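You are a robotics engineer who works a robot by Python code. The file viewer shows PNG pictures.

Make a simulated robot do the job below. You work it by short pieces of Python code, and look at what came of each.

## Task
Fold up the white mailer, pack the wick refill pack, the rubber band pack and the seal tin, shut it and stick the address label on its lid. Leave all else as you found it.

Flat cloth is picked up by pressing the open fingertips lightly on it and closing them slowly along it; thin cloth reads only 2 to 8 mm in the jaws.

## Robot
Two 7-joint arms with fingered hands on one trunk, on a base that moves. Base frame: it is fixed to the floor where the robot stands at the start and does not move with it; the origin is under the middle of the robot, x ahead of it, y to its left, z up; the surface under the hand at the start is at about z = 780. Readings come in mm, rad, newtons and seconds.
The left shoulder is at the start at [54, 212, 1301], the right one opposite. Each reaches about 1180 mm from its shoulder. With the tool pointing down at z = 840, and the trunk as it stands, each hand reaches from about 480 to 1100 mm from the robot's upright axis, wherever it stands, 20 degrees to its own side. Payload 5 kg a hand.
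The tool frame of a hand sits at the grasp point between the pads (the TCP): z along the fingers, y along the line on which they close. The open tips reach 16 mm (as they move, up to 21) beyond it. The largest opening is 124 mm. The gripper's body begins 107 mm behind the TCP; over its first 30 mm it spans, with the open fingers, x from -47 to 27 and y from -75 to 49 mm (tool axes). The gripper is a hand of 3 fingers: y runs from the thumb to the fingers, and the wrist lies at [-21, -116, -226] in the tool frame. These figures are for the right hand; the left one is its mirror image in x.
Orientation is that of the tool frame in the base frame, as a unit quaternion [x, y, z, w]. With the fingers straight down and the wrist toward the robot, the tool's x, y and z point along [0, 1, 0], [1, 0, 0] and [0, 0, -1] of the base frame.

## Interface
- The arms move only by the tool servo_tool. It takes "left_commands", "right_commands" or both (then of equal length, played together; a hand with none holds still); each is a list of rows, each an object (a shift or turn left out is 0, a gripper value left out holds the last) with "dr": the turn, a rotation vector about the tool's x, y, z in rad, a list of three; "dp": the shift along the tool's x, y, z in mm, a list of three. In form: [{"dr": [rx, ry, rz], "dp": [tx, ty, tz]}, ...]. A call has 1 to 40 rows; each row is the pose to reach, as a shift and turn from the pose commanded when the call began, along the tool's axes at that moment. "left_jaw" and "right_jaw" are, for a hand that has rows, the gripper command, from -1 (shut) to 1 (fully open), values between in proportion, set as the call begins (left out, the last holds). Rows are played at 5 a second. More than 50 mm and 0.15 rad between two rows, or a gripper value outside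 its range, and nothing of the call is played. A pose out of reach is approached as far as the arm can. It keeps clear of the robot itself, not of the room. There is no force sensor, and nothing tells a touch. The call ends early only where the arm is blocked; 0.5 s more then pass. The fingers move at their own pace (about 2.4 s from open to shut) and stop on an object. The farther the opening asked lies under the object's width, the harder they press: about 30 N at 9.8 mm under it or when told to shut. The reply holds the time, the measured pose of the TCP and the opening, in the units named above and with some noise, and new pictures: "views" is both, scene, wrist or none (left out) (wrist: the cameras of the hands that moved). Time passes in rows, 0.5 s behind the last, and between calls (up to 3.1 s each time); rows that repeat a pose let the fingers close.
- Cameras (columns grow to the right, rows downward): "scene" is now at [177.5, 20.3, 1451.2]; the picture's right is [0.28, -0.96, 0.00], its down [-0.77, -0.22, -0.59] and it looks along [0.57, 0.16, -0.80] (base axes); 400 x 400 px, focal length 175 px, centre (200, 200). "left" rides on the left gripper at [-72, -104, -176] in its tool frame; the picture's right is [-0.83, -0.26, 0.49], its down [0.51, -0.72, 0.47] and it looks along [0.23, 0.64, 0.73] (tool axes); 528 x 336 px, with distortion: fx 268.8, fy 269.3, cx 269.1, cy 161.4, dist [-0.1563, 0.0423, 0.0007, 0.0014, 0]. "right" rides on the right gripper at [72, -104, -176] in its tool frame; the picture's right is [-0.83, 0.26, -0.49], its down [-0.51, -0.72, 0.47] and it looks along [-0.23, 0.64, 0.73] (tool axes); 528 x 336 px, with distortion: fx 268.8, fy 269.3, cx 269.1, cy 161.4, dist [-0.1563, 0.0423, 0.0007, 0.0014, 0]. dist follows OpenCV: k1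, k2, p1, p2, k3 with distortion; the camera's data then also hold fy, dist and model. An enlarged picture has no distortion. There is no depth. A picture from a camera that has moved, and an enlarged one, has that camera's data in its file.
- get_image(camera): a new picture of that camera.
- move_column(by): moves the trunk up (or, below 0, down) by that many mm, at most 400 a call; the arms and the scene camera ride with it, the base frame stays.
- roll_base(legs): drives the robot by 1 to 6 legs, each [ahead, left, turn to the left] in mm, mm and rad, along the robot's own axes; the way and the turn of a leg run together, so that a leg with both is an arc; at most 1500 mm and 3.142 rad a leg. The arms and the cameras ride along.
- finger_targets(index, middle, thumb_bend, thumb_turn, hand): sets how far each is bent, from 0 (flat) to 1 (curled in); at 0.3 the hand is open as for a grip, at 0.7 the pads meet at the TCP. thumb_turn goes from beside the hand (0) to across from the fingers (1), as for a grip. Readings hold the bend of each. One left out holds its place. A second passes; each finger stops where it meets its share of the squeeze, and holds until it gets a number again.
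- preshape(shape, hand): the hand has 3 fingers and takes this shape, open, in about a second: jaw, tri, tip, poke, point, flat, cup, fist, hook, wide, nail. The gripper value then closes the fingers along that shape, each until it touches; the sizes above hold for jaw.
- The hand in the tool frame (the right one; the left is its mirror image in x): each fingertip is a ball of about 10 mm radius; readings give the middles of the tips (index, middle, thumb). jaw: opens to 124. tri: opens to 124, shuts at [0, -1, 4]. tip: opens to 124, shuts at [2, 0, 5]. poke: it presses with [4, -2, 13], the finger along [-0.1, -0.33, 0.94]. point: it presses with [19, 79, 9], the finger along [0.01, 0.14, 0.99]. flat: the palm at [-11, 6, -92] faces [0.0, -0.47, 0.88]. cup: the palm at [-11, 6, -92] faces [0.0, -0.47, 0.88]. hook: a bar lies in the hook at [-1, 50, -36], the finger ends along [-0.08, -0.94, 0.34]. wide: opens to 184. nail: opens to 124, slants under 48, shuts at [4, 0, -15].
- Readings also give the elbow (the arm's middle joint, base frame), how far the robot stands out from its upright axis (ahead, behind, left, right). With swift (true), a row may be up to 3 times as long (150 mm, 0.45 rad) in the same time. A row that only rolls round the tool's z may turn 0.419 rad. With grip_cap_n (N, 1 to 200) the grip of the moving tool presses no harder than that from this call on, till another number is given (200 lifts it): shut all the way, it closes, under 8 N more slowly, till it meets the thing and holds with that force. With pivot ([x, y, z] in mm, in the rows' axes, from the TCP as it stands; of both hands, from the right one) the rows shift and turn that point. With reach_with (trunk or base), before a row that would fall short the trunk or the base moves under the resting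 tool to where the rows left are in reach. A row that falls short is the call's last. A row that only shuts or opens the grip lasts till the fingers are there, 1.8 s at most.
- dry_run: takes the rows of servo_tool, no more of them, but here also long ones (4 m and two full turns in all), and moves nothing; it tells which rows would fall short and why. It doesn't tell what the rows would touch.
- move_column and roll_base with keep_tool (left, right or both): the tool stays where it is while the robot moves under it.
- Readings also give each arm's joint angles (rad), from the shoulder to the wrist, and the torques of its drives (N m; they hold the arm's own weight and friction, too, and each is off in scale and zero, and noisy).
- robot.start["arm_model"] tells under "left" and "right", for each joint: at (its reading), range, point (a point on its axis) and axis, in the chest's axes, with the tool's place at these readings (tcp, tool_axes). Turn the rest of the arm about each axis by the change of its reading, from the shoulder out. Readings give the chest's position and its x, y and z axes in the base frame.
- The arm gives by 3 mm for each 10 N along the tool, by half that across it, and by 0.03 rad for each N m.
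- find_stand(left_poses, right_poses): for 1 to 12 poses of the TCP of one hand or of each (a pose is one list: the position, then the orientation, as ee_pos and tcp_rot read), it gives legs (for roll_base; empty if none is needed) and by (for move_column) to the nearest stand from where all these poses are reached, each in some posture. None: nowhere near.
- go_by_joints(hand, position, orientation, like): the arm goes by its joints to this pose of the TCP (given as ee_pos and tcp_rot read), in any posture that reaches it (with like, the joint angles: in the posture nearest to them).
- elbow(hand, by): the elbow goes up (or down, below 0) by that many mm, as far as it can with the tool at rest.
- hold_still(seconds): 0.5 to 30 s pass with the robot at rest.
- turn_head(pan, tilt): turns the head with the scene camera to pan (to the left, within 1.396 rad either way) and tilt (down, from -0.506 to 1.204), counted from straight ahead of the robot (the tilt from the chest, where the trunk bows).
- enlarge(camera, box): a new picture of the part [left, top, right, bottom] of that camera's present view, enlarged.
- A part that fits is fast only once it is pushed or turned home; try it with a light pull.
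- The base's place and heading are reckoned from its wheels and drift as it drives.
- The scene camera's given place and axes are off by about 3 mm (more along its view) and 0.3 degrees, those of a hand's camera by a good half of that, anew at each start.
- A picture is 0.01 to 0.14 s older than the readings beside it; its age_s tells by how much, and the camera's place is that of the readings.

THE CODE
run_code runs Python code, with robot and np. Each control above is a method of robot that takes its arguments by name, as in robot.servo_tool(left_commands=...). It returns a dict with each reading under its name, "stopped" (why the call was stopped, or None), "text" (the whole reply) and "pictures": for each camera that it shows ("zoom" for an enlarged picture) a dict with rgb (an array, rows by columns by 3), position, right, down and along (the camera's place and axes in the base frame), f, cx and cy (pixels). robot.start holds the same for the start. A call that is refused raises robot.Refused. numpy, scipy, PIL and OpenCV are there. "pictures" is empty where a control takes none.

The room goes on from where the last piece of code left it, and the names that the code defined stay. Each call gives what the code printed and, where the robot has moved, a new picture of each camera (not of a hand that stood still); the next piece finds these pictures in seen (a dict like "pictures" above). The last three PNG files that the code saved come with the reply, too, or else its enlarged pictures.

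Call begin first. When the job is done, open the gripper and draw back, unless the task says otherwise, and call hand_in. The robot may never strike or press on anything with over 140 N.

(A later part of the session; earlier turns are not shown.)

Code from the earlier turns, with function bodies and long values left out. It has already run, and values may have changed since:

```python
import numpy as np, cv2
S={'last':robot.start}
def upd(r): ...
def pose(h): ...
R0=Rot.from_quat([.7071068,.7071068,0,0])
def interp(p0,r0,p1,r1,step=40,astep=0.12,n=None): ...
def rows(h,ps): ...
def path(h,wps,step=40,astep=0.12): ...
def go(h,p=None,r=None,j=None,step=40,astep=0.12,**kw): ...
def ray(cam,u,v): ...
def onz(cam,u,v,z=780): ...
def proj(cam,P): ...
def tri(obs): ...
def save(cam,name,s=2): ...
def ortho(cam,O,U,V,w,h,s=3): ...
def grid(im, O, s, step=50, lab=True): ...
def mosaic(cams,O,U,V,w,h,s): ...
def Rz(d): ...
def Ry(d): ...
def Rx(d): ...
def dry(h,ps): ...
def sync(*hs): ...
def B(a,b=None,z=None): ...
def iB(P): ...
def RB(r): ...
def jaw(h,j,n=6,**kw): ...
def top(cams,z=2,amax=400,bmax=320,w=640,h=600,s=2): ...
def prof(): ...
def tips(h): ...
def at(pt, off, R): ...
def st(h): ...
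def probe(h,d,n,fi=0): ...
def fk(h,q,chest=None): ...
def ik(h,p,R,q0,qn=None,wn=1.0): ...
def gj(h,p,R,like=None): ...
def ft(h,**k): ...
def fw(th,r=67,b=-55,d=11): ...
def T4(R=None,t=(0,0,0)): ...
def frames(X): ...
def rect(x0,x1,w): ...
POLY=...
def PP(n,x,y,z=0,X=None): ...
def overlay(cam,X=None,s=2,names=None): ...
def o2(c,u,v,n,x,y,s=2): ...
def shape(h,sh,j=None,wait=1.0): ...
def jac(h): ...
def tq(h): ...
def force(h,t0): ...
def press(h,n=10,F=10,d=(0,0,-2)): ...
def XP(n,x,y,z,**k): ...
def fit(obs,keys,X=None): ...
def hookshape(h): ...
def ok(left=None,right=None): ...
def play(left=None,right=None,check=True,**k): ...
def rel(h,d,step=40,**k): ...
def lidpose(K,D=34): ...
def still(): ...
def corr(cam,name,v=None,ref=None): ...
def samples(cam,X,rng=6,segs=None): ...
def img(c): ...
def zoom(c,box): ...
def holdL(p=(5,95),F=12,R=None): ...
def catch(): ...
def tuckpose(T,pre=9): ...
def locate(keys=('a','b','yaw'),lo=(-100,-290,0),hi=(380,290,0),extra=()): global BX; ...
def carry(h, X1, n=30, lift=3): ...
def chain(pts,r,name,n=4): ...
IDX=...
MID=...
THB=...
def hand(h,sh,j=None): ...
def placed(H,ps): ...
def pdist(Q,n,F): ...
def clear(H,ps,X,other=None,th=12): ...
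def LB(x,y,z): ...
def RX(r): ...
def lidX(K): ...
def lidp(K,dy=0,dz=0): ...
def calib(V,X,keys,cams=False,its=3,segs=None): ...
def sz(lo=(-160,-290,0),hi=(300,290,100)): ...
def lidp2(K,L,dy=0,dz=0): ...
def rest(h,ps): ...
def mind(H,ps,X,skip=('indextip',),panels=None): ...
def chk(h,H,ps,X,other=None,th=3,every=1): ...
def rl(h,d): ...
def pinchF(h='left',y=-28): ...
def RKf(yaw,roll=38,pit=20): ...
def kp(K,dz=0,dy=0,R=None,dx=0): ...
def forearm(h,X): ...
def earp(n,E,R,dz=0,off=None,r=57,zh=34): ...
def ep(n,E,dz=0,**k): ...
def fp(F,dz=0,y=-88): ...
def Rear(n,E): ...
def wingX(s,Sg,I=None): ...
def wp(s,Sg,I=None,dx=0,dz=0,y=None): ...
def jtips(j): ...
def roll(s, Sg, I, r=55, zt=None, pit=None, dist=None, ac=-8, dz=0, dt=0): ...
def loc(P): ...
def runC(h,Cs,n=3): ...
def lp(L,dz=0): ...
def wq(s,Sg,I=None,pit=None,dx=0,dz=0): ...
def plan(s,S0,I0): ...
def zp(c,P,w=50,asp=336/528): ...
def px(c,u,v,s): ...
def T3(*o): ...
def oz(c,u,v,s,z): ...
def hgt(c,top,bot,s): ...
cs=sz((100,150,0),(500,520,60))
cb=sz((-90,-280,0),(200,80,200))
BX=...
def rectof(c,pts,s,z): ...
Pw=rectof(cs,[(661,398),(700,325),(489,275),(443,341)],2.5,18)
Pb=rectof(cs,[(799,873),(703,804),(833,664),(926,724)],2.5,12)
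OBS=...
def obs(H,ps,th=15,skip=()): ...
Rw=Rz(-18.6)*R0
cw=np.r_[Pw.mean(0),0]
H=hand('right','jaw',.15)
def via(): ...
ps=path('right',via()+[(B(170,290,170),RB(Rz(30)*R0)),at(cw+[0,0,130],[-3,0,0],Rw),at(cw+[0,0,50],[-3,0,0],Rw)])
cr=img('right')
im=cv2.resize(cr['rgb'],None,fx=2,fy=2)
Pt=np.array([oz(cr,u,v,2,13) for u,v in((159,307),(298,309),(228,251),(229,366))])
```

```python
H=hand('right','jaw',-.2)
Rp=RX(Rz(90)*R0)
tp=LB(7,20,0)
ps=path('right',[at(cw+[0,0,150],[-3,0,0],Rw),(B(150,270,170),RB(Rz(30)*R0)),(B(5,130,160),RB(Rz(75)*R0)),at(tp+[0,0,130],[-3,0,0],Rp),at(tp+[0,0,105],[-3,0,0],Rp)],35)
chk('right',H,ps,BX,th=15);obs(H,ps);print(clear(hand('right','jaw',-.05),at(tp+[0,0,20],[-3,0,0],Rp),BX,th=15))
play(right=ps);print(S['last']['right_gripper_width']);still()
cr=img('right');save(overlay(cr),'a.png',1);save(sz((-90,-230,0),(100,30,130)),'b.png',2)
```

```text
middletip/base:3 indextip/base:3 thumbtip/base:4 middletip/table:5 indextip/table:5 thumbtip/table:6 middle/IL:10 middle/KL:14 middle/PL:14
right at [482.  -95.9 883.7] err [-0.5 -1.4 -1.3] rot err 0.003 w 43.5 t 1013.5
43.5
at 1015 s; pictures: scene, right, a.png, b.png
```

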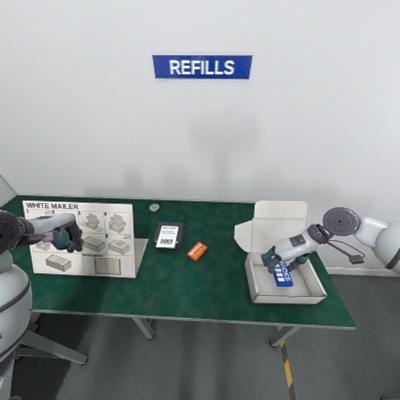

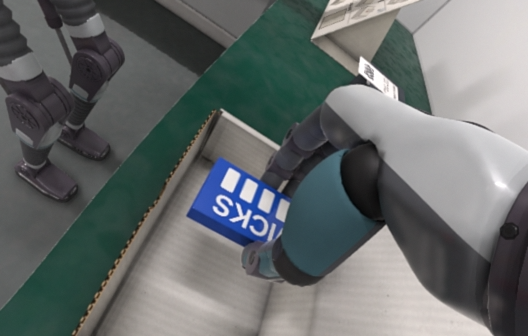

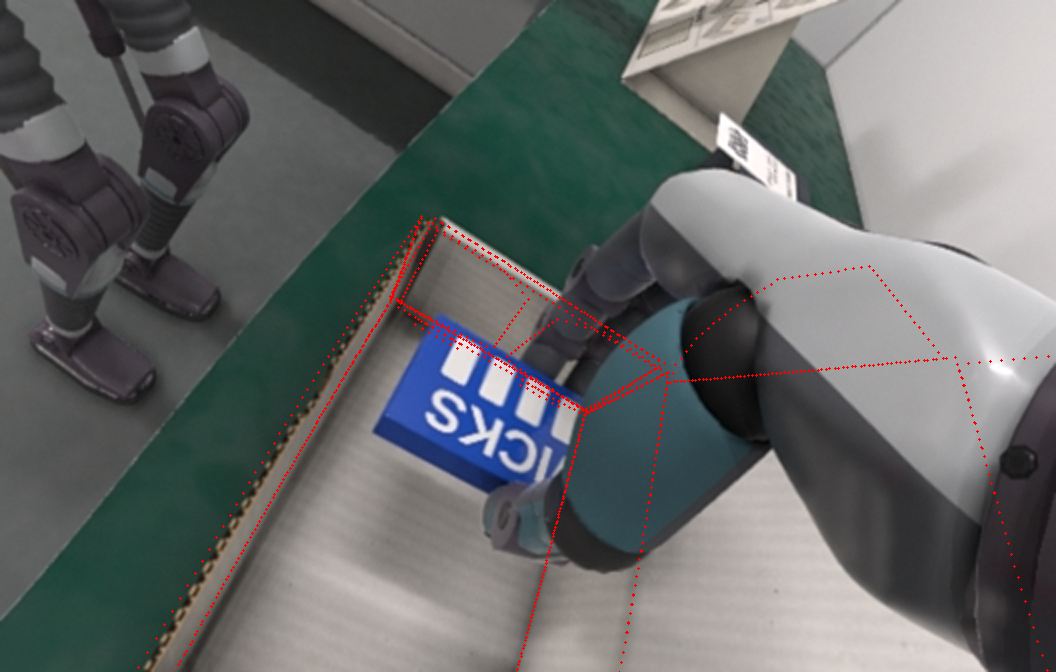

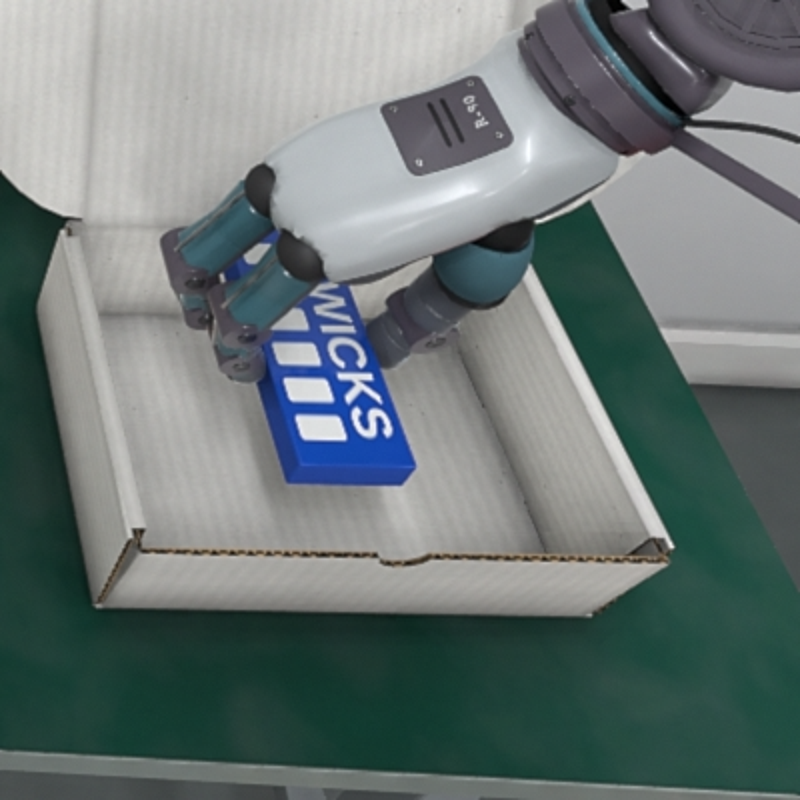

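```python
import inspect
st('right'); st('left')
print(BX)
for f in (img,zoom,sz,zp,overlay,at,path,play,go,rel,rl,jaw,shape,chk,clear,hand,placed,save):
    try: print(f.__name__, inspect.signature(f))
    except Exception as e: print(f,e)
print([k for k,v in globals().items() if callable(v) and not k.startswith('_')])
r1=img('scene'); r2=img('right')
```

```text
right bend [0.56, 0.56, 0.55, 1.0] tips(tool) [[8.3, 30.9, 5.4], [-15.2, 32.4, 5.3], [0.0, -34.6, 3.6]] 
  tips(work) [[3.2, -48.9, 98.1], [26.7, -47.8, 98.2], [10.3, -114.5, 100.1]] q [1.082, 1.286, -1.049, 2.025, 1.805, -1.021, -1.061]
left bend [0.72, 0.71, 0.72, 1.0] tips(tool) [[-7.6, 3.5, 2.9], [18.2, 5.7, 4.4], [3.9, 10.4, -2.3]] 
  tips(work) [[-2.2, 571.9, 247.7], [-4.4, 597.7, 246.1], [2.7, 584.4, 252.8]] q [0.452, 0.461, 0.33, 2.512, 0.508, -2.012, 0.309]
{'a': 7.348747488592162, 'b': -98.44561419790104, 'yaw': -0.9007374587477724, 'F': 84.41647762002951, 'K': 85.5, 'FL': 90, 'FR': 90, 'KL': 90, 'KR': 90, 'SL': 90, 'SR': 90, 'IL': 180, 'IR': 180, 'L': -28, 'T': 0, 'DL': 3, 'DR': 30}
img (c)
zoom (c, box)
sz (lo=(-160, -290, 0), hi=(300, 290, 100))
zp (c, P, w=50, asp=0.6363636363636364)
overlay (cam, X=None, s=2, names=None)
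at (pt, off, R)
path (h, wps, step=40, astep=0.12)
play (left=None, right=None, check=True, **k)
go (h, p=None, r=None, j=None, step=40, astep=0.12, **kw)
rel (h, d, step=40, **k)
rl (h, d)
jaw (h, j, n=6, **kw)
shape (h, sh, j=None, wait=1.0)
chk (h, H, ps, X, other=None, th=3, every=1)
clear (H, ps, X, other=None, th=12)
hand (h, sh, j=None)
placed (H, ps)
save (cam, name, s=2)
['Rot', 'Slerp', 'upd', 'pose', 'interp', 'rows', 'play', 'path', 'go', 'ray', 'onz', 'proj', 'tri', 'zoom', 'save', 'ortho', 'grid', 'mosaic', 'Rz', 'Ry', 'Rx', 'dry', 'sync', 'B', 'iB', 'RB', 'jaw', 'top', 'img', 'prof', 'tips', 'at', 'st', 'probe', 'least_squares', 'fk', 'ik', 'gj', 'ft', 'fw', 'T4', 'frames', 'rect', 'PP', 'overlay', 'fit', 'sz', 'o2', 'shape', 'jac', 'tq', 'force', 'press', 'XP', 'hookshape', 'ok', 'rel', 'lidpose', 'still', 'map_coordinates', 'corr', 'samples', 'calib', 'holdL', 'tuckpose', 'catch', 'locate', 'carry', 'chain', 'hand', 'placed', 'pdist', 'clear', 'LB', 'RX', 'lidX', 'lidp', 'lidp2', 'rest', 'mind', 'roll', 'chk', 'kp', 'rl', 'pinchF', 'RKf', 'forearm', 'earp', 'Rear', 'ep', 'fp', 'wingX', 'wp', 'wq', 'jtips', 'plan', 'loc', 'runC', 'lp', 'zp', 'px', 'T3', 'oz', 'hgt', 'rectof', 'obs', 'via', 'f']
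at 1017 s; pictures: none, as the robot has not moved
```

```python
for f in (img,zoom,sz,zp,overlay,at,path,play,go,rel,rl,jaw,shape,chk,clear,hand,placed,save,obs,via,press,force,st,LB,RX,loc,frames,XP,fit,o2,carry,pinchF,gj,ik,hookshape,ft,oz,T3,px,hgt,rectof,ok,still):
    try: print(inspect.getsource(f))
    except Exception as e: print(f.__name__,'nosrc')
print(type(r1), r1.keys() if hasattr(r1,'keys') else '')
save(r1,'s.png',2); save(r2,'r.png',2)
```

```text
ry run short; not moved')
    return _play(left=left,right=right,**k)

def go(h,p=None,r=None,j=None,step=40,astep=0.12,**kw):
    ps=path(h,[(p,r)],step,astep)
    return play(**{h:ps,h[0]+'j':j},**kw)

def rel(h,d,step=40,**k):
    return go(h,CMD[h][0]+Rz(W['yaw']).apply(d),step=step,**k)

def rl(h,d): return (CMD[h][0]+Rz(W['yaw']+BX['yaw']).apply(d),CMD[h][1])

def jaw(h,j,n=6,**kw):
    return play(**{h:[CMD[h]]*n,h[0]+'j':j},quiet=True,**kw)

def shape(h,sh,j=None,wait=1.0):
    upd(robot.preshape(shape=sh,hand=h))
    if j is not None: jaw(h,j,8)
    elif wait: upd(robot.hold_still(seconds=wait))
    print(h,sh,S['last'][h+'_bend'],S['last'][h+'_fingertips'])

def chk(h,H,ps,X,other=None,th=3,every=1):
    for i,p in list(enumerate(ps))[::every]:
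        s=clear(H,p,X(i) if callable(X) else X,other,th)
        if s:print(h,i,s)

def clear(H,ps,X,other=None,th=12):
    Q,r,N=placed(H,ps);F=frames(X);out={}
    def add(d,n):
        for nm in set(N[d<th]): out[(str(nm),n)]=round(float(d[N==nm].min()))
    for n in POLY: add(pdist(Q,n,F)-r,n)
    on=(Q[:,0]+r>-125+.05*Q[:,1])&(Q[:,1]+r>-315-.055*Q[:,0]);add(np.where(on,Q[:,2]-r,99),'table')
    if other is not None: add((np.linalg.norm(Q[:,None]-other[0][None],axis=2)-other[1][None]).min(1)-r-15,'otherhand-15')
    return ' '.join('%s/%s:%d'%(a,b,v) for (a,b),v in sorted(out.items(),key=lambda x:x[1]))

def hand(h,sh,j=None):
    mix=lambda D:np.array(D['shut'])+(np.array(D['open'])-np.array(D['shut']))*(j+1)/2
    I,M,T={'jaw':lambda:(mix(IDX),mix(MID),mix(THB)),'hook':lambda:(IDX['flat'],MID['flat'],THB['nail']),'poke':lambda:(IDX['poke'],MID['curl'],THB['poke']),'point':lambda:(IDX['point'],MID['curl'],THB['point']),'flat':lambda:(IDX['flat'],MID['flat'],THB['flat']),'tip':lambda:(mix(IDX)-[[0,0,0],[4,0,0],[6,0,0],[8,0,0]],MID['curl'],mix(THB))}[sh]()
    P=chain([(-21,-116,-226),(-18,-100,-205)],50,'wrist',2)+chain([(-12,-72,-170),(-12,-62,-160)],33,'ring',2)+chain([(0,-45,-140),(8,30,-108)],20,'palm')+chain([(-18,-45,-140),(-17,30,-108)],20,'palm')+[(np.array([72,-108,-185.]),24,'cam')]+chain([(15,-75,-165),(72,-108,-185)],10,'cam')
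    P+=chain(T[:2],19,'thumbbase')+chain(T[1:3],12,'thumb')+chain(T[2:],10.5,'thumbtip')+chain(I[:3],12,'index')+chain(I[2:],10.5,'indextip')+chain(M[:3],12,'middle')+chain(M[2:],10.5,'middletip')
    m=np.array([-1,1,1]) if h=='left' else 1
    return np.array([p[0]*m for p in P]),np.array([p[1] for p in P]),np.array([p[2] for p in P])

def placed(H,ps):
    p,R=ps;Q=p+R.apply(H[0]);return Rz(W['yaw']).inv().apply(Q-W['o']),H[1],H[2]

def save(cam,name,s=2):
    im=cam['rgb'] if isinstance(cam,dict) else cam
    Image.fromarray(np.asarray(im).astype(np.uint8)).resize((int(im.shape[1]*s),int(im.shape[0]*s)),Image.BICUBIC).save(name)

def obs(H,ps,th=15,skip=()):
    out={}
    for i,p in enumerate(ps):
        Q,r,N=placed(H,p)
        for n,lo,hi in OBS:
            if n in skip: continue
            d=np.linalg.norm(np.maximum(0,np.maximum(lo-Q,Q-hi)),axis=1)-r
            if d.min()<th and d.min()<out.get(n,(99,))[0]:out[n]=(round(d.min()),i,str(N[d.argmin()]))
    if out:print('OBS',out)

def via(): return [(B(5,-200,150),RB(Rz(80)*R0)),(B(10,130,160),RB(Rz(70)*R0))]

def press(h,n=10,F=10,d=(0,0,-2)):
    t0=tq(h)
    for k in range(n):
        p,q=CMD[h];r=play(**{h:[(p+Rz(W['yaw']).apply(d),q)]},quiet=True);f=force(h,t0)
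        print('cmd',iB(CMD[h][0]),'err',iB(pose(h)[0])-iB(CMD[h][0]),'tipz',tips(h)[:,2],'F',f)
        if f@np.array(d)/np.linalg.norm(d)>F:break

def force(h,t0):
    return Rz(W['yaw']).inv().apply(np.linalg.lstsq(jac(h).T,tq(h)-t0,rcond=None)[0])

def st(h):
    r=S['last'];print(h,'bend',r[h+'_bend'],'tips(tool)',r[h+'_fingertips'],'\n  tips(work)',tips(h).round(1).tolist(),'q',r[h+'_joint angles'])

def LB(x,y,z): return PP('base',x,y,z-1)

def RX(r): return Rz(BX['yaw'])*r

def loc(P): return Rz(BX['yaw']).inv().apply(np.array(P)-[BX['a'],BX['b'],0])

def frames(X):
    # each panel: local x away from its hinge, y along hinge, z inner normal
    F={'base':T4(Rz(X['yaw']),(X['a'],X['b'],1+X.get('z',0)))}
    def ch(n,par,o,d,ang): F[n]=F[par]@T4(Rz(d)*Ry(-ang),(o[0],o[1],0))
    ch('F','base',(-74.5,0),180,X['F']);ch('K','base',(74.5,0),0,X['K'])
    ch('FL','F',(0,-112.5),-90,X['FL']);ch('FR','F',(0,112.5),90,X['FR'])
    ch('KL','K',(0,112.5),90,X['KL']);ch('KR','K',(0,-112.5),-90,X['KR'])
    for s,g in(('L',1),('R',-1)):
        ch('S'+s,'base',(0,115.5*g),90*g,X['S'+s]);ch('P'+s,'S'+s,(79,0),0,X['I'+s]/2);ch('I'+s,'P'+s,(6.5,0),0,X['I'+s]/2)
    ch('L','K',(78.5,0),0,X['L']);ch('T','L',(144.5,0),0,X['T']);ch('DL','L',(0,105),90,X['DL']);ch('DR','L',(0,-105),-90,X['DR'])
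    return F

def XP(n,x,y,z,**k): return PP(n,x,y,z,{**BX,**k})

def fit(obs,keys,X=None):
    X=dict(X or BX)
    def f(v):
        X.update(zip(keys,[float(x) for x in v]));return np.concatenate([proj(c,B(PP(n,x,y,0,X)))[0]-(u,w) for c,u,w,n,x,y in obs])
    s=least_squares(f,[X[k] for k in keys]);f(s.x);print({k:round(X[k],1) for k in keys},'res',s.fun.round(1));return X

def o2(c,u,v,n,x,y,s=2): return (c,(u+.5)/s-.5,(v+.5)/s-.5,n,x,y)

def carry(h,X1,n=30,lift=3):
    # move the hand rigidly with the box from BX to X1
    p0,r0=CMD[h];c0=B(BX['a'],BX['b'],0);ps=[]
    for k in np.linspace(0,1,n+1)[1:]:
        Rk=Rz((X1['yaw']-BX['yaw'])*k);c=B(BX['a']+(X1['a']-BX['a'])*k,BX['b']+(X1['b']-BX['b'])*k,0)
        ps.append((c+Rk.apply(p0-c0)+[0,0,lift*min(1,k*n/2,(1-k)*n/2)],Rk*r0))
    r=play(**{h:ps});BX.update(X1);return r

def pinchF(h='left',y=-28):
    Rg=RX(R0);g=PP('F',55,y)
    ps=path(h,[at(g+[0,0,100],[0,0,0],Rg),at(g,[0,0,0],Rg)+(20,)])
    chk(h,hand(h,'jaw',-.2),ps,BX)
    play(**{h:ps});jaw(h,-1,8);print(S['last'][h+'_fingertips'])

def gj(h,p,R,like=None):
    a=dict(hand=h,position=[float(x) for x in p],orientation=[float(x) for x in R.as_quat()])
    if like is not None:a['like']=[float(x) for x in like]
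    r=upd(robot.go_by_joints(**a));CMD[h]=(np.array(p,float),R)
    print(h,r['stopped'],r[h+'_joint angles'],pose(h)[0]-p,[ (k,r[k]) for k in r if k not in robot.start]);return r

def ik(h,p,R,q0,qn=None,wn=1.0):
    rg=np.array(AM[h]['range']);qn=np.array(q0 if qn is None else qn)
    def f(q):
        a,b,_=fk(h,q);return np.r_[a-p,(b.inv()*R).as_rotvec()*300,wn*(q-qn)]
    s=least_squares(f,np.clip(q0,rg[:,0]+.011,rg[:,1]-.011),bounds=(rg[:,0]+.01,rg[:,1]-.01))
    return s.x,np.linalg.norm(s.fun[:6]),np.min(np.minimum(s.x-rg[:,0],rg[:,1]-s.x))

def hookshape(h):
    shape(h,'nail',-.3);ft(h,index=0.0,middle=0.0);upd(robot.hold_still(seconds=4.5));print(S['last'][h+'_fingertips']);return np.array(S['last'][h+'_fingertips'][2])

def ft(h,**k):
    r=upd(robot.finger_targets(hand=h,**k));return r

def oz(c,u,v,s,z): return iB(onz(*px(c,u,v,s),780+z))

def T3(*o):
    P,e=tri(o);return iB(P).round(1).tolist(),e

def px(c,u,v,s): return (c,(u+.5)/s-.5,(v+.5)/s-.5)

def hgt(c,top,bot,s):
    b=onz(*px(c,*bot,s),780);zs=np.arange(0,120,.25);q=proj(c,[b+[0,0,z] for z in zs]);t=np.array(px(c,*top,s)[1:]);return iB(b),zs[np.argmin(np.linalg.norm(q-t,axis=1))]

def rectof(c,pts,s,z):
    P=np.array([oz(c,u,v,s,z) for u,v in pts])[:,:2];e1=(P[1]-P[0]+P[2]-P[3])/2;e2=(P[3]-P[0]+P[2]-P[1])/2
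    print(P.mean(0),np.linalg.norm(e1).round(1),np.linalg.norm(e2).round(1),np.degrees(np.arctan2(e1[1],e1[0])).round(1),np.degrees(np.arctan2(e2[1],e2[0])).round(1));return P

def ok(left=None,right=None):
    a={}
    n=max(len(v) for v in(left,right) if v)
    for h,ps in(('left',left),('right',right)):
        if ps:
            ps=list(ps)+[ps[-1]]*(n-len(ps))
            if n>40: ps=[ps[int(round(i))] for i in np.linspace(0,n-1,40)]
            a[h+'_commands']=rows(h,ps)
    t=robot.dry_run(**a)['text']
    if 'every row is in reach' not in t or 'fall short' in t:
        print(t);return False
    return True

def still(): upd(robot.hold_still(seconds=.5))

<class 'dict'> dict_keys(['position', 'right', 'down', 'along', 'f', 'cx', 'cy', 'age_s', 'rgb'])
at 1017 s; pictures: s.png, r.png
```

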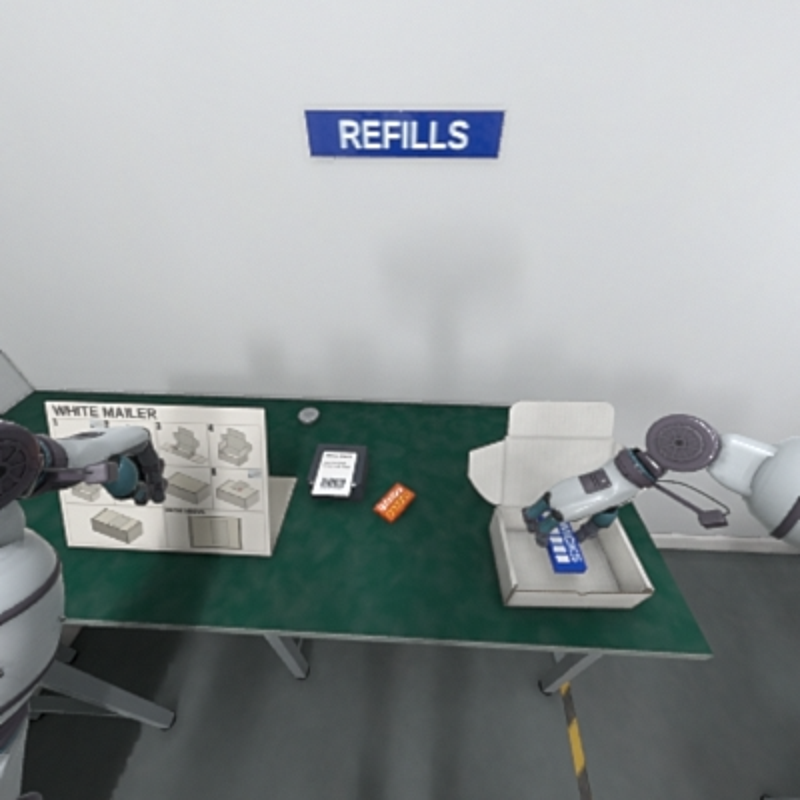

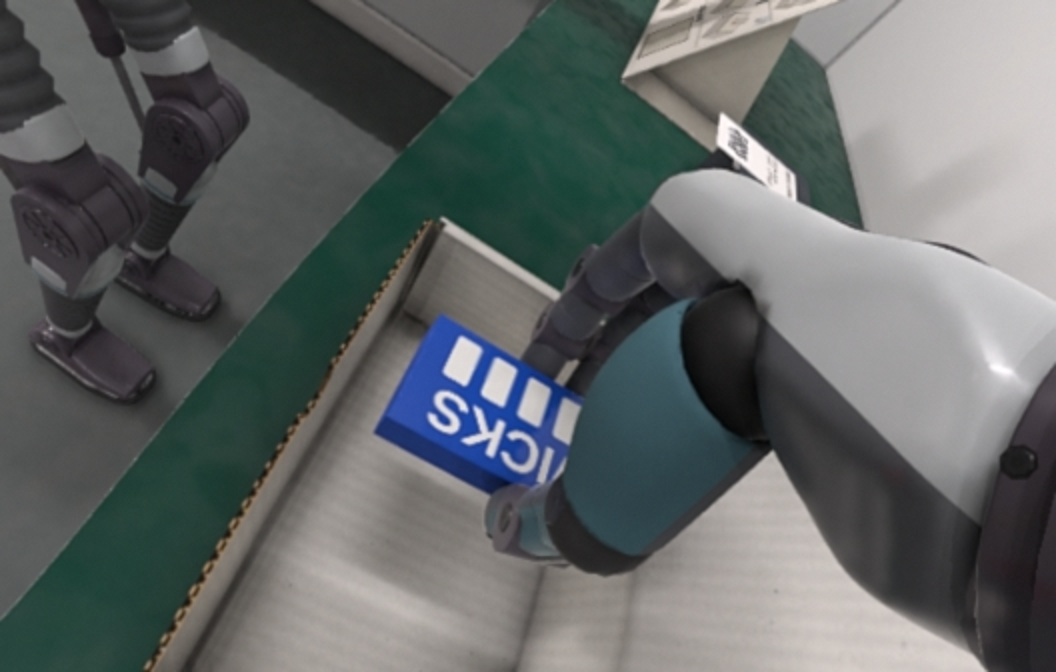

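```python
print(Pw, cw)
ps=path('right',[at(tp+[0,0,45],[-3,0,0],Rp)+(20,),at(tp+[0,0,24],[-3,0,0],Rp)+(7,)])
chk('right',hand('right','jaw',-.05),ps,BX)
play(right=ps)
still();press('right',3,3,(0,0,-1.5))
st('right')
```

```text
[[345.1 295.4]
 [395.7 279.2]
 [432.9 390.1]
 [384.4 406.5]] [389.5 342.8   0. ]
right at [484.5 -95.5 803.9] err [ 2.  -1.  -0.1] rot err 0.003 w 44.8 t 1020.3
cmd [ 11.7 -78.5  22.5] err [ 1.1 -2.2 -0.2] tipz [17.5 17.5 19.3] F [ 0.7  0.6 -1.5]
cmd [ 11.7 -78.5  21. ] err [ 0.7 -1.8  0.6] tipz [16.8 16.8 18.6] F [ 0.6  1.3 -2.1]
cmd [ 11.7 -78.5  19.5] err [ 1.  -0.5  0.7] tipz [15.5 15.5 17.1] F [-1.4  0.4 -3.2]
right bend [0.56, 0.56, 0.55, 1.0] tips(tool) [[8.0, 31.1, 4.7], [-16.1, 31.9, 4.7], [-1.1, -35.3, 3.1]] 
  tips(work) [[5.2, -47.8, 15.5], [29.3, -47.4, 15.5], [13.1, -114.3, 17.1]] q [1.007, 1.222, -1.112, 1.925, 1.758, -0.932, -1.152]
at 1023 s; pictures: scene, right
```

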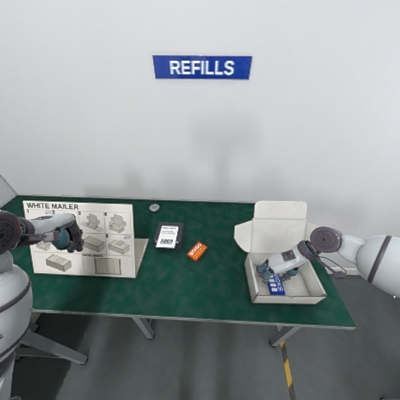

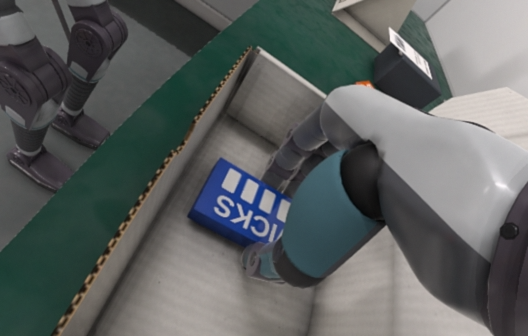

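```python
jaw('right',-.05,6)
st('right')
rel('right',[0,0,125],step=20)
z=sz((-90,-230,0),(110,40,90))
save(z,'z.png',1)
```

```text
right bend [0.51, 0.51, 0.52, 1.0] tips(tool) [[8.0, 39.2, 4.6], [-16.0, 38.8, 4.5], [0.4, -40.7, 3.4]] 
  tips(work) [[5.4, -40.0, 14.5], [29.4, -40.8, 14.6], [11.5, -120.0, 15.9]] q [1.007, 1.22, -1.112, 1.923, 1.756, -0.932, -1.15]
right at [482.5 -96.4 924.8] err [ 0.  -1.9  0.3] rot err 0.004 w 57.7 t 1028.5
at 1029 s; pictures: scene, right, z.png
```

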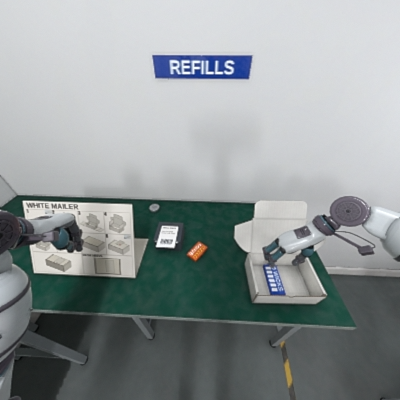

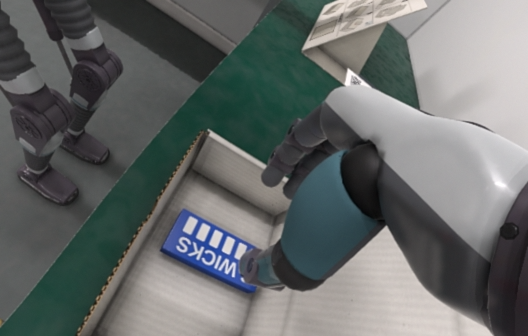

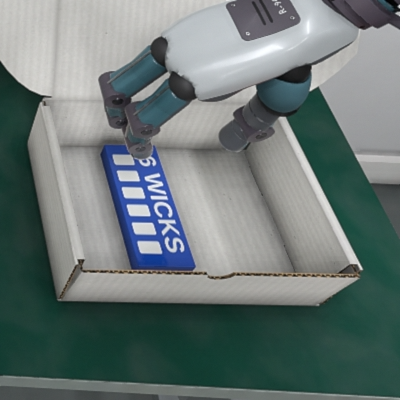

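```python
hw=14
for hw in (14,18,22):
    print(hw,[loc(oz(z,u,v,1,hw)).round(1).tolist() for u,v in [(112,146),(155,144),(195,268),(140,269)]])
print(IDX, MID, THB)
jaw('right',-.97,10,grip_cap_n=5)
st('right')
Hc=hand('right','jaw',-1)
ps=path('right',[at(LB(8,-38,140),[-3,0,0],Rp),at(LB(8,-38,21),[-3,0,0],Rp)+(20,),at(LB(8,14,21),[-3,0,0],Rp)+(8,)])
chk('right',Hc,ps,BX,th=6)
ok(right=ps)
```

```text
14 [[67.1, 32.1, 14.0], [69.8, -13.1, 14.0], [-51.1, -10.4, 14.0], [-52.5, 39.7, 14.0]]
18 [[64.8, 33.7, 18.0], [67.6, -11.2, 18.0], [-52.7, -8.5, 18.0], [-54.1, 41.3, 18.0]]
22 [[62.5, 35.3, 22.0], [65.3, -9.3, 22.0], [-54.2, -6.7, 22.0], [-55.6, 42.9, 22.0]]
{'open': [(12, 42, -100), (10, 56, -42), (9, 67, -11), (8, 71, 4)], 'shut': [(12, 42, -100), (10, 25, -42), (8, 16, -10), (8, 9, 5)], 'poke': [(12, 42, -100), (8, 25, -42), (6, 14, -10), (4.5, 2, 4)], 'flat': [(12, 42, -100), (14, 90, -66), (15, 108, -42), (16, 117, -30)], 'curl': [(12, 42, -100), (10, 35, -38), (9, 0, -38), (8, -8, -60)], 'nail': [(12, 42, -100), (8, 69, -48), (5, 55, -19), (3, 32, -14)], 'point': [(12, 42, -100), (16, 66, -45), (19, 79, -13), (20, 84, -2)]} {'open': [(-15, 45, -105), (-15, 81, -50), (-15, 82, -13), (-15, 71, 4)], 'shut': [(-15, 45, -105), (-15, 52, -42), (-15, 26, -6), (-15, 9, 5)], 'curl': [(-15, 45, -105), (-14, 47, -35), (-13, 8, -36), (-13, -4, -57)], 'flat': [(-15, 45, -105), (-15, 98, -68), (-15, 122, -41), (-15, 131, -24)]} {'open': [(8, -33, -122), (4, -49, -62), (1, -64, -21), (0, -72, 2)], 'shut': [(8, -33, -122), (4, -33, -58), (1, -22, -17), (0, -11, 4)], 'nail': [(8, -33, -122), (5, -51, -63), (3, -56, -22), (2, -33, -16)], 'poke': [(8, -33, -122), (5, -50, -60), (8, -21, -30), (9, -3, -48)], 'point': [(8, -33, -122), (25, -30, -68), (26, 15, -42), (24, 40, -33)], 'flat':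 [(8, -33, -122), (38, 15, -95), (48, 48, -72), (54, 68, -58)]}
right bend [0.71, 0.71, 0.7, 1.0] tips(tool) [[8.7, 6.1, 5.4], [-16.3, 3.9, 3.6], [0.3, -7.7, 2.9]] 
  tips(work) [[2.9, -74.4, 139.2], [27.8, -77.0, 141.0], [11.0, -88.3, 141.7]] q [1.143, 1.311, -1.04, 2.058, 1.841, -1.061, -1.026]
right 7 middletip/base:4 thumbtip/base:4 indextip/base:4 middletip/table:6 indextip/table:6
right 8 middletip/base:4 thumbtip/base:4 indextip/base:4 middletip/table:6 indextip/table:6
right 9 middletip/base:4 thumbtip/base:4 indextip/base:4 middletip/table:6 indextip/table:6
right 10 middletip/base:4 thumbtip/base:4 indextip/base:4 middletip/table:6 indextip/table:6
right 11 middletip/base:4 thumbtip/base:4 indextip/base:4 middletip/table:6 indextip/table:6
right 12 middletip/base:4 thumbtip/base:4 indextip/base:4 middletip/table:6 indextip/table:6
right 13 middletip/base:4 thumbtip/base:4 indextip/base:4 middletip/table:6 indextip/table:6
right 14 middletip/base:4 thumbtip/base:4 indextip/base:4 middletip/table:6 indextip/table:6
at 1035 s; pictures: scene, right
```

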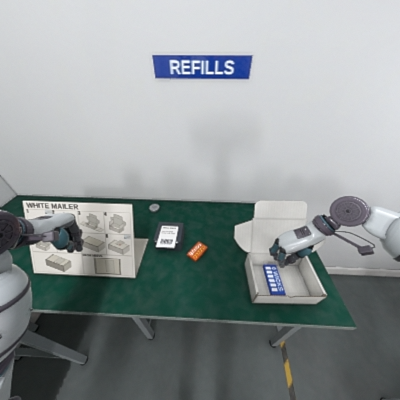

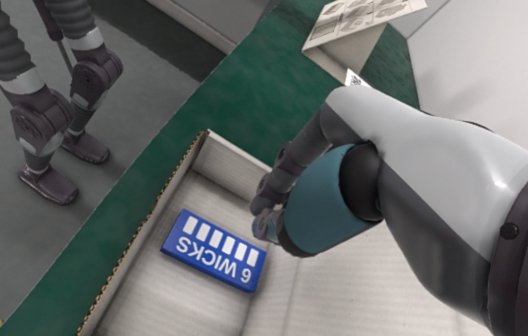

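```python
ps=path('right',[at(LB(7,-42,140),[-3,0,0],Rp),at(LB(7,-42,21),[-3,0,0],Rp)+(20,)])
play(right=ps)
ps=path('right',[at(LB(7,10,21),[-3,0,0],Rp)+(6,)])
play(right=ps)
z=sz((-90,-230,0),(110,40,90))
save(z,'z.png',2)
```

```text
right at [ 491.3 -157.2  800.9] err [-0.2 -1.4 -0.1] rot err 0.003 w 0.0 t 1038.8
right at [ 485.2 -104.6  800.7] err [ 1.3 -0.2 -0.3] rot err 0.003 w 0.0 t 1041.0
at 1041 s; pictures: scene, right, z.png
```

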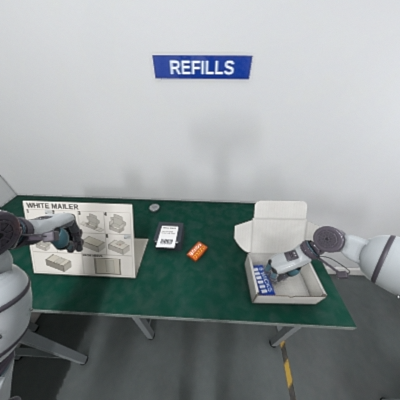

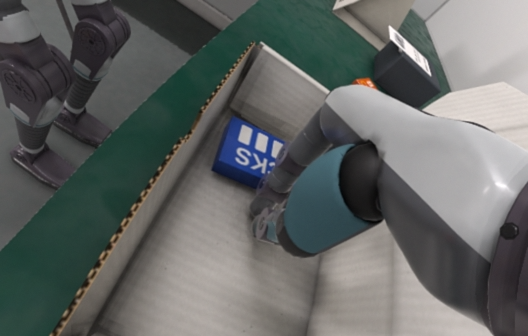

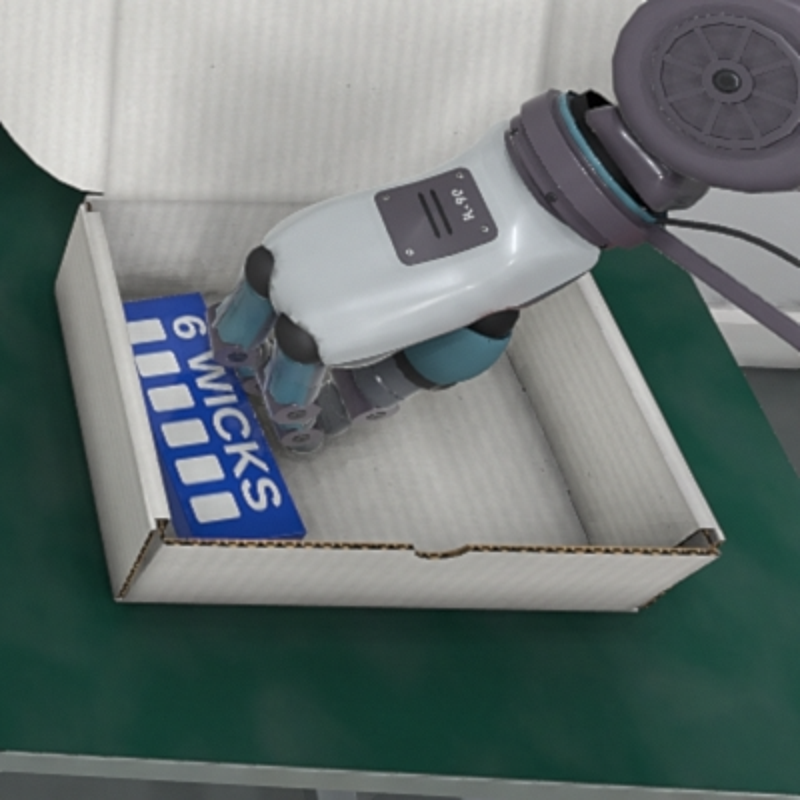

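```python
for hw in (18,):
    print(hw,[loc(oz(z,u,v,2,hw)).round(1).tolist() for u,v in [(125,302),(201,293),(305,536),(197,540)]])
r2=img('right');save(r2,'r.png',2)
overlay(z,BX)
```

```text
18 [[59.0, 85.9, 18.0], [64.4, 45.8, 18.0], [-52.9, 29.9, 18.0], [-55.1, 79.0, 18.0]]
at 1043 s; pictures: r.png
```

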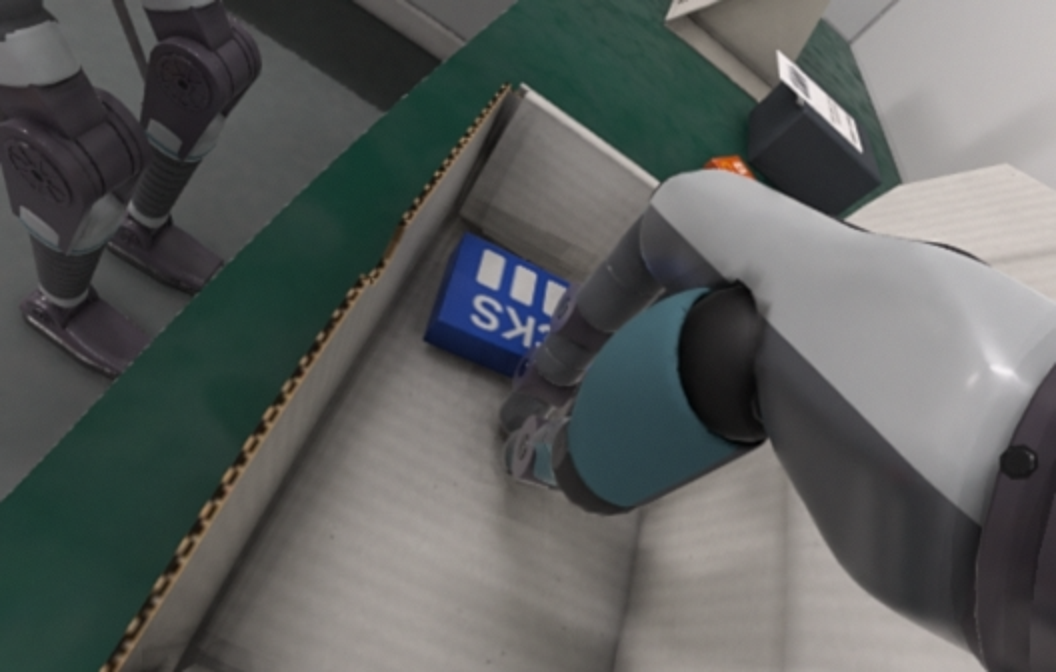

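```python
zr=zoom('right',[190,100,300,200]);save(zr,'zr.png',2)
```

```text
at 1045 s; pictures: zr.png
```

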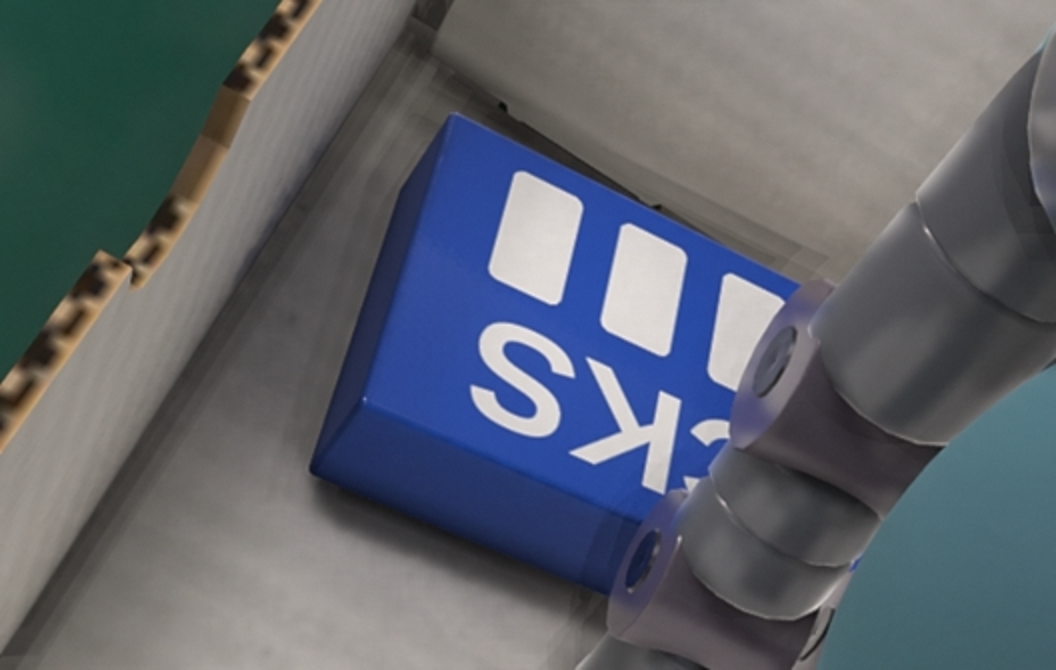

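```python
b=oz(zr,311,470,2,2);zs=np.arange(0,40,.25);q=proj(zr,[B(b[0],b[1],k) for k in zs]);t=np.array(px(zr,365,402,2)[1:]);hw=zs[np.argmin(np.linalg.norm(q-t,axis=1))]
print(loc(b),hw,loc(oz(zr,453,114,2,hw)),loc(oz(zr,636,514,2,hw)), loc(oz(zr,130,400,2,2)),loc(oz(zr,350,110,2,2)))
Rq=RX(Rz(40)*R0)
print(Rq.inv().apply([0,0,1]))
```

```text
[-51.   31.5   2. ] 21.0 [-58.6  81.4  21. ] [-13.5  37.9  21. ] [-74.7  27.3   2. ] [-71.   89.6   2. ]
[ 0.  0. -1.]
at 1045 s; pictures: none, as the robot has not moved
```

```python
rel('right',[0,-8,0]);rel('right',[0,0,110],step=25)
jaw('right',-.7,6);st('right')
Hq=hand('right','jaw',-.7)
def wq2(a,b,yaw,z): return at(LB(a,b,z),[-3,0,0],RX(Rz(yaw)*R0))
ps=path('right',[wq2(0,60,25,140),wq2(0,63,25,36)+(20,)])
ps2=[wq2(0+7.5*k,63-3*k,25-8.5*k,34) for k in np.linspace(0,1,5)]
chk('right',Hq,ps+ps2,BX,th=8);obs(Hq,ps)
print(ok(right=ps+ps2))
```

```text
right at [ 485.7 -113.8  800.1] err [ 0.5 -1.5 -0.9] rot err 0.003 w 0.0 t 1047.6
right at [ 484.2 -112.3  910.8] err [-1.  -0.  -0.2] rot err 0.006 w 0.0 t 1049.0
right bend [0.64, 0.63, 0.64, 1.0] tips(tool) [[9.4, 18.2, 4.7], [-16.4, 19.4, 5.5], [-0.7, -19.6, 3.5]] 
  tips(work) [[1.7, -78.4, 125.6], [27.5, -77.6, 124.8], [11.1, -116.3, 126.8]] q [1.115, 1.328, -1.04, 2.032, 1.861, -1.051, -1.084]
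right 18 middle/K:7 middle/L:7
right 19 middle/K:5 middle/L:5
right 20 middle/K:3 middle/L:3
True
at 1051 s; pictures: scene, right
```

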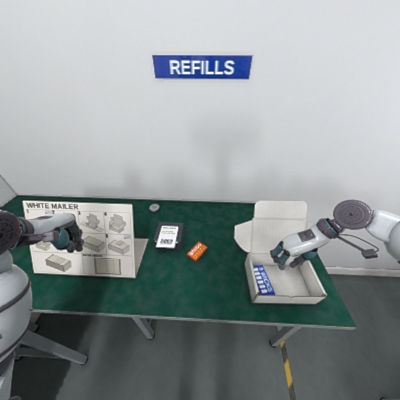

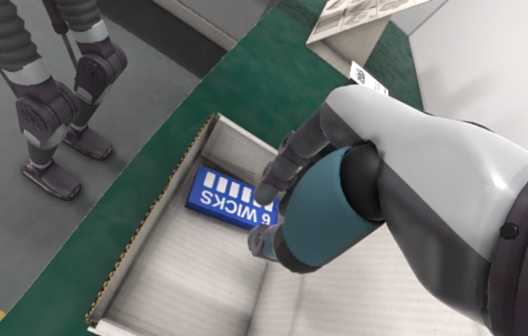

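```python
ps=path('right',[wq2(-4,60,25,140),wq2(-4,62,25,39)+(20,)])
play(right=ps);still()
press('right',4,5,(0,0,-1.4))
z=sz((-90,-130,0),(110,40,90));save(z,'z.png',2)
```

```text
right at [466.8 -52.5 819. ] err [ 0.  -0.9  0. ] rot err 0.007 w 17.3 t 1057.1
cmd [  3.1 -33.7  37.6] err [-0.2 -0.8  0.9] tipz [34.8 33.2 34.9] F [-0.2  0.4 -4.1]
cmd [  3.1 -33.7  36.2] err [ 0.2 -0.7  1.6] tipz [33.4 32.5 34.2] F [-2.5 -0.6 -3.6]
cmd [  3.1 -33.7  34.8] err [-0.1 -0.8  3.2] tipz [33.5 32.5 34.1] F [ -0.4  -0.4 -10.1]
at 1059 s; pictures: scene, right, z.png
```

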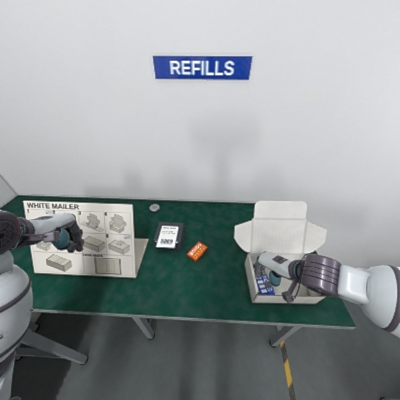

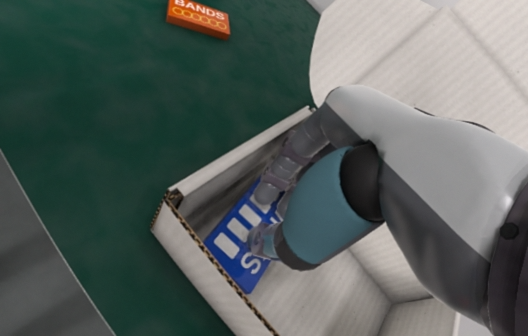

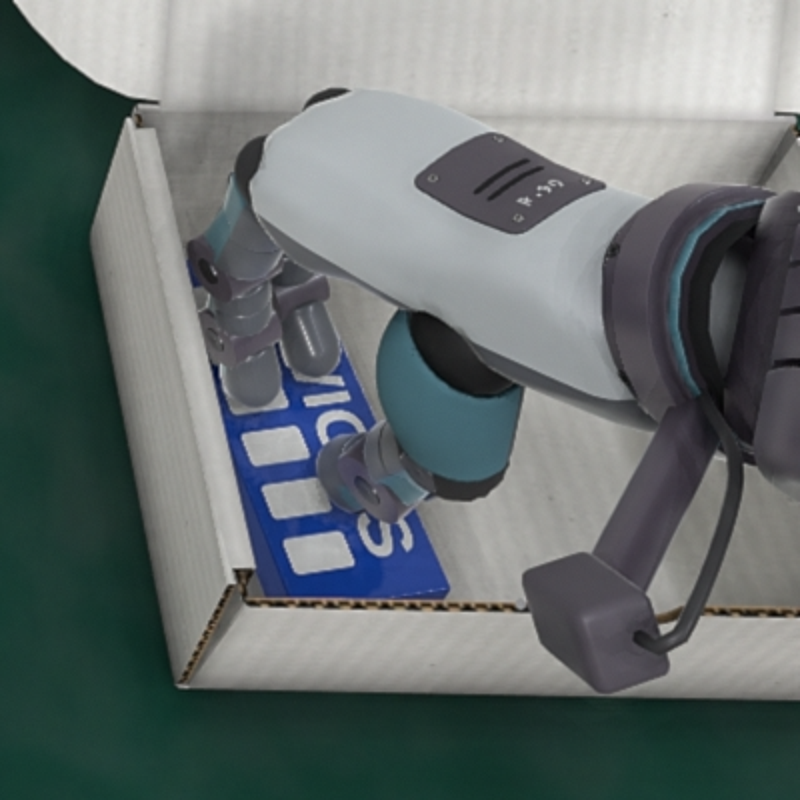

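```python
ps2=[wq2(-4+9*k,62-3*k,25-8.5*k,35.8) for k in np.linspace(0,1,7)]
play(right=ps2)
rel('right',[-4,0,15],step=8);rel('right',[0,0,100],step=25)
z=sz((-90,-230,0),(110,40,90));save(z,'z.png',2)
```

```text
right at [476.6 -54.  817.9] err [ 0.1 -1.   2.1] rot err 0.003 w 21.4 t 1063.1
right at [472.9 -53.9 831.5] err [ 0.3 -0.2  0.7] rot err 0.003 w 19.0 t 1064.0
right at [471.3 -56.1 932.2] err [-1.3 -2.4  1.4] rot err 0.005 w 16.6 t 1065.3
at 1065 s; pictures: scene, right, z.png
```

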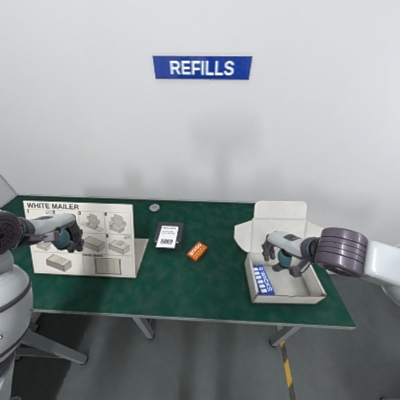

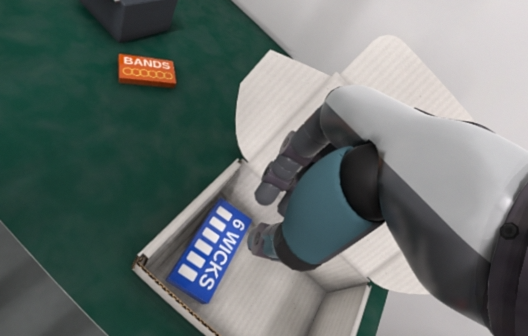

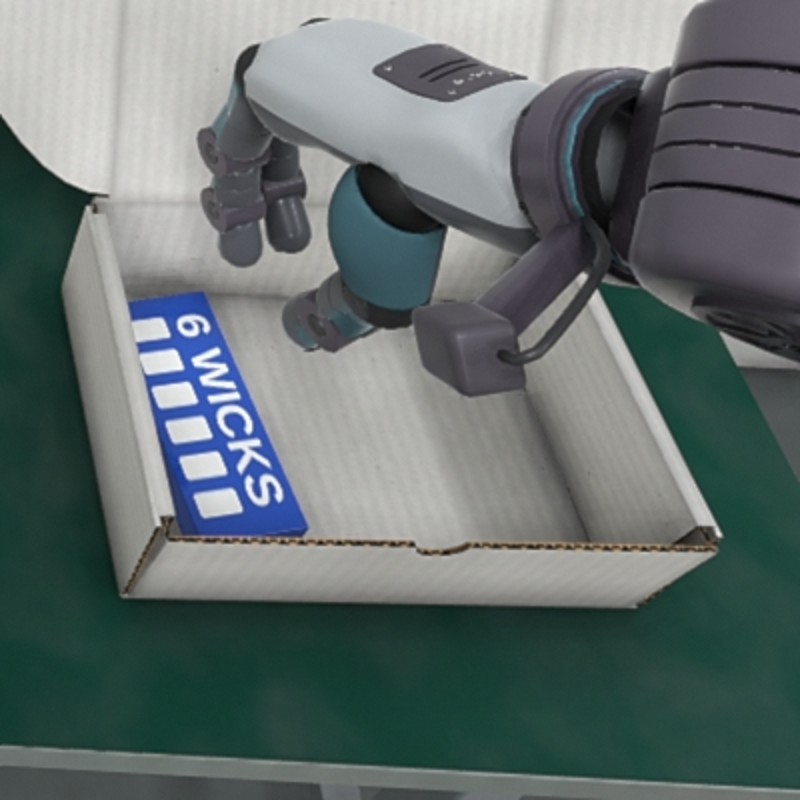

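```python
print(Pb, Pb.mean(0))
print({k:np.array(v).round(1).tolist() for k,v in POLY.items() if k in('DL','DR','T','L')})
cb=np.r_[Pb.mean(0)[:2],0]
Rb=Rz(52)*R0
ps=path('right',[(B(10,130,165),RB(Rz(60)*R0)),at(cb+[-10,-10,110],[4,0,0],Rb)])
chk('right',hand('right','jaw',0),ps,BX,th=10);obs(hand('right','jaw',0),ps)
play(right=ps,rj=0.1)
zr=zp('right',cb+[0,0,6],70);save(zr,'zr.png',2)
```

```text
[[ 96.8 225.8]
 [127.2 264.5]
 [194.4 212.5]
 [164.4 174. ]] [145.7 219.2]
{'L': [[0.0, -105.0], [144.5, -105.0], [144.5, 105.0], [0.0, 105.0]], 'T': [[0.0, -100.5], [55.0, -100.5], [68.0, -95.0], [73.5, -82.0], [73.5, 82.0], [68.0, 95.0], [55.0, 100.5], [0.0, 100.5]], 'DL': [[0.0, -2.0], [12.0, -4.0], [30.0, -15.0], [50.0, -35.0], [69.0, -63.0], [69.0, -115.0], [0.0, -139.0]], 'DR': [[0.0, 2.0], [12.0, 4.0], [30.0, 15.0], [50.0, 35.0], [69.0, 63.0], [69.0, 115.0], [0.0, 139.0]]}
right at [561.9 206.2 890.1] err [ 0.  -1.4  0.1] rot err 0.008 w 66.1 t 1070.1
at 1070 s; pictures: scene, right, zr.png
```

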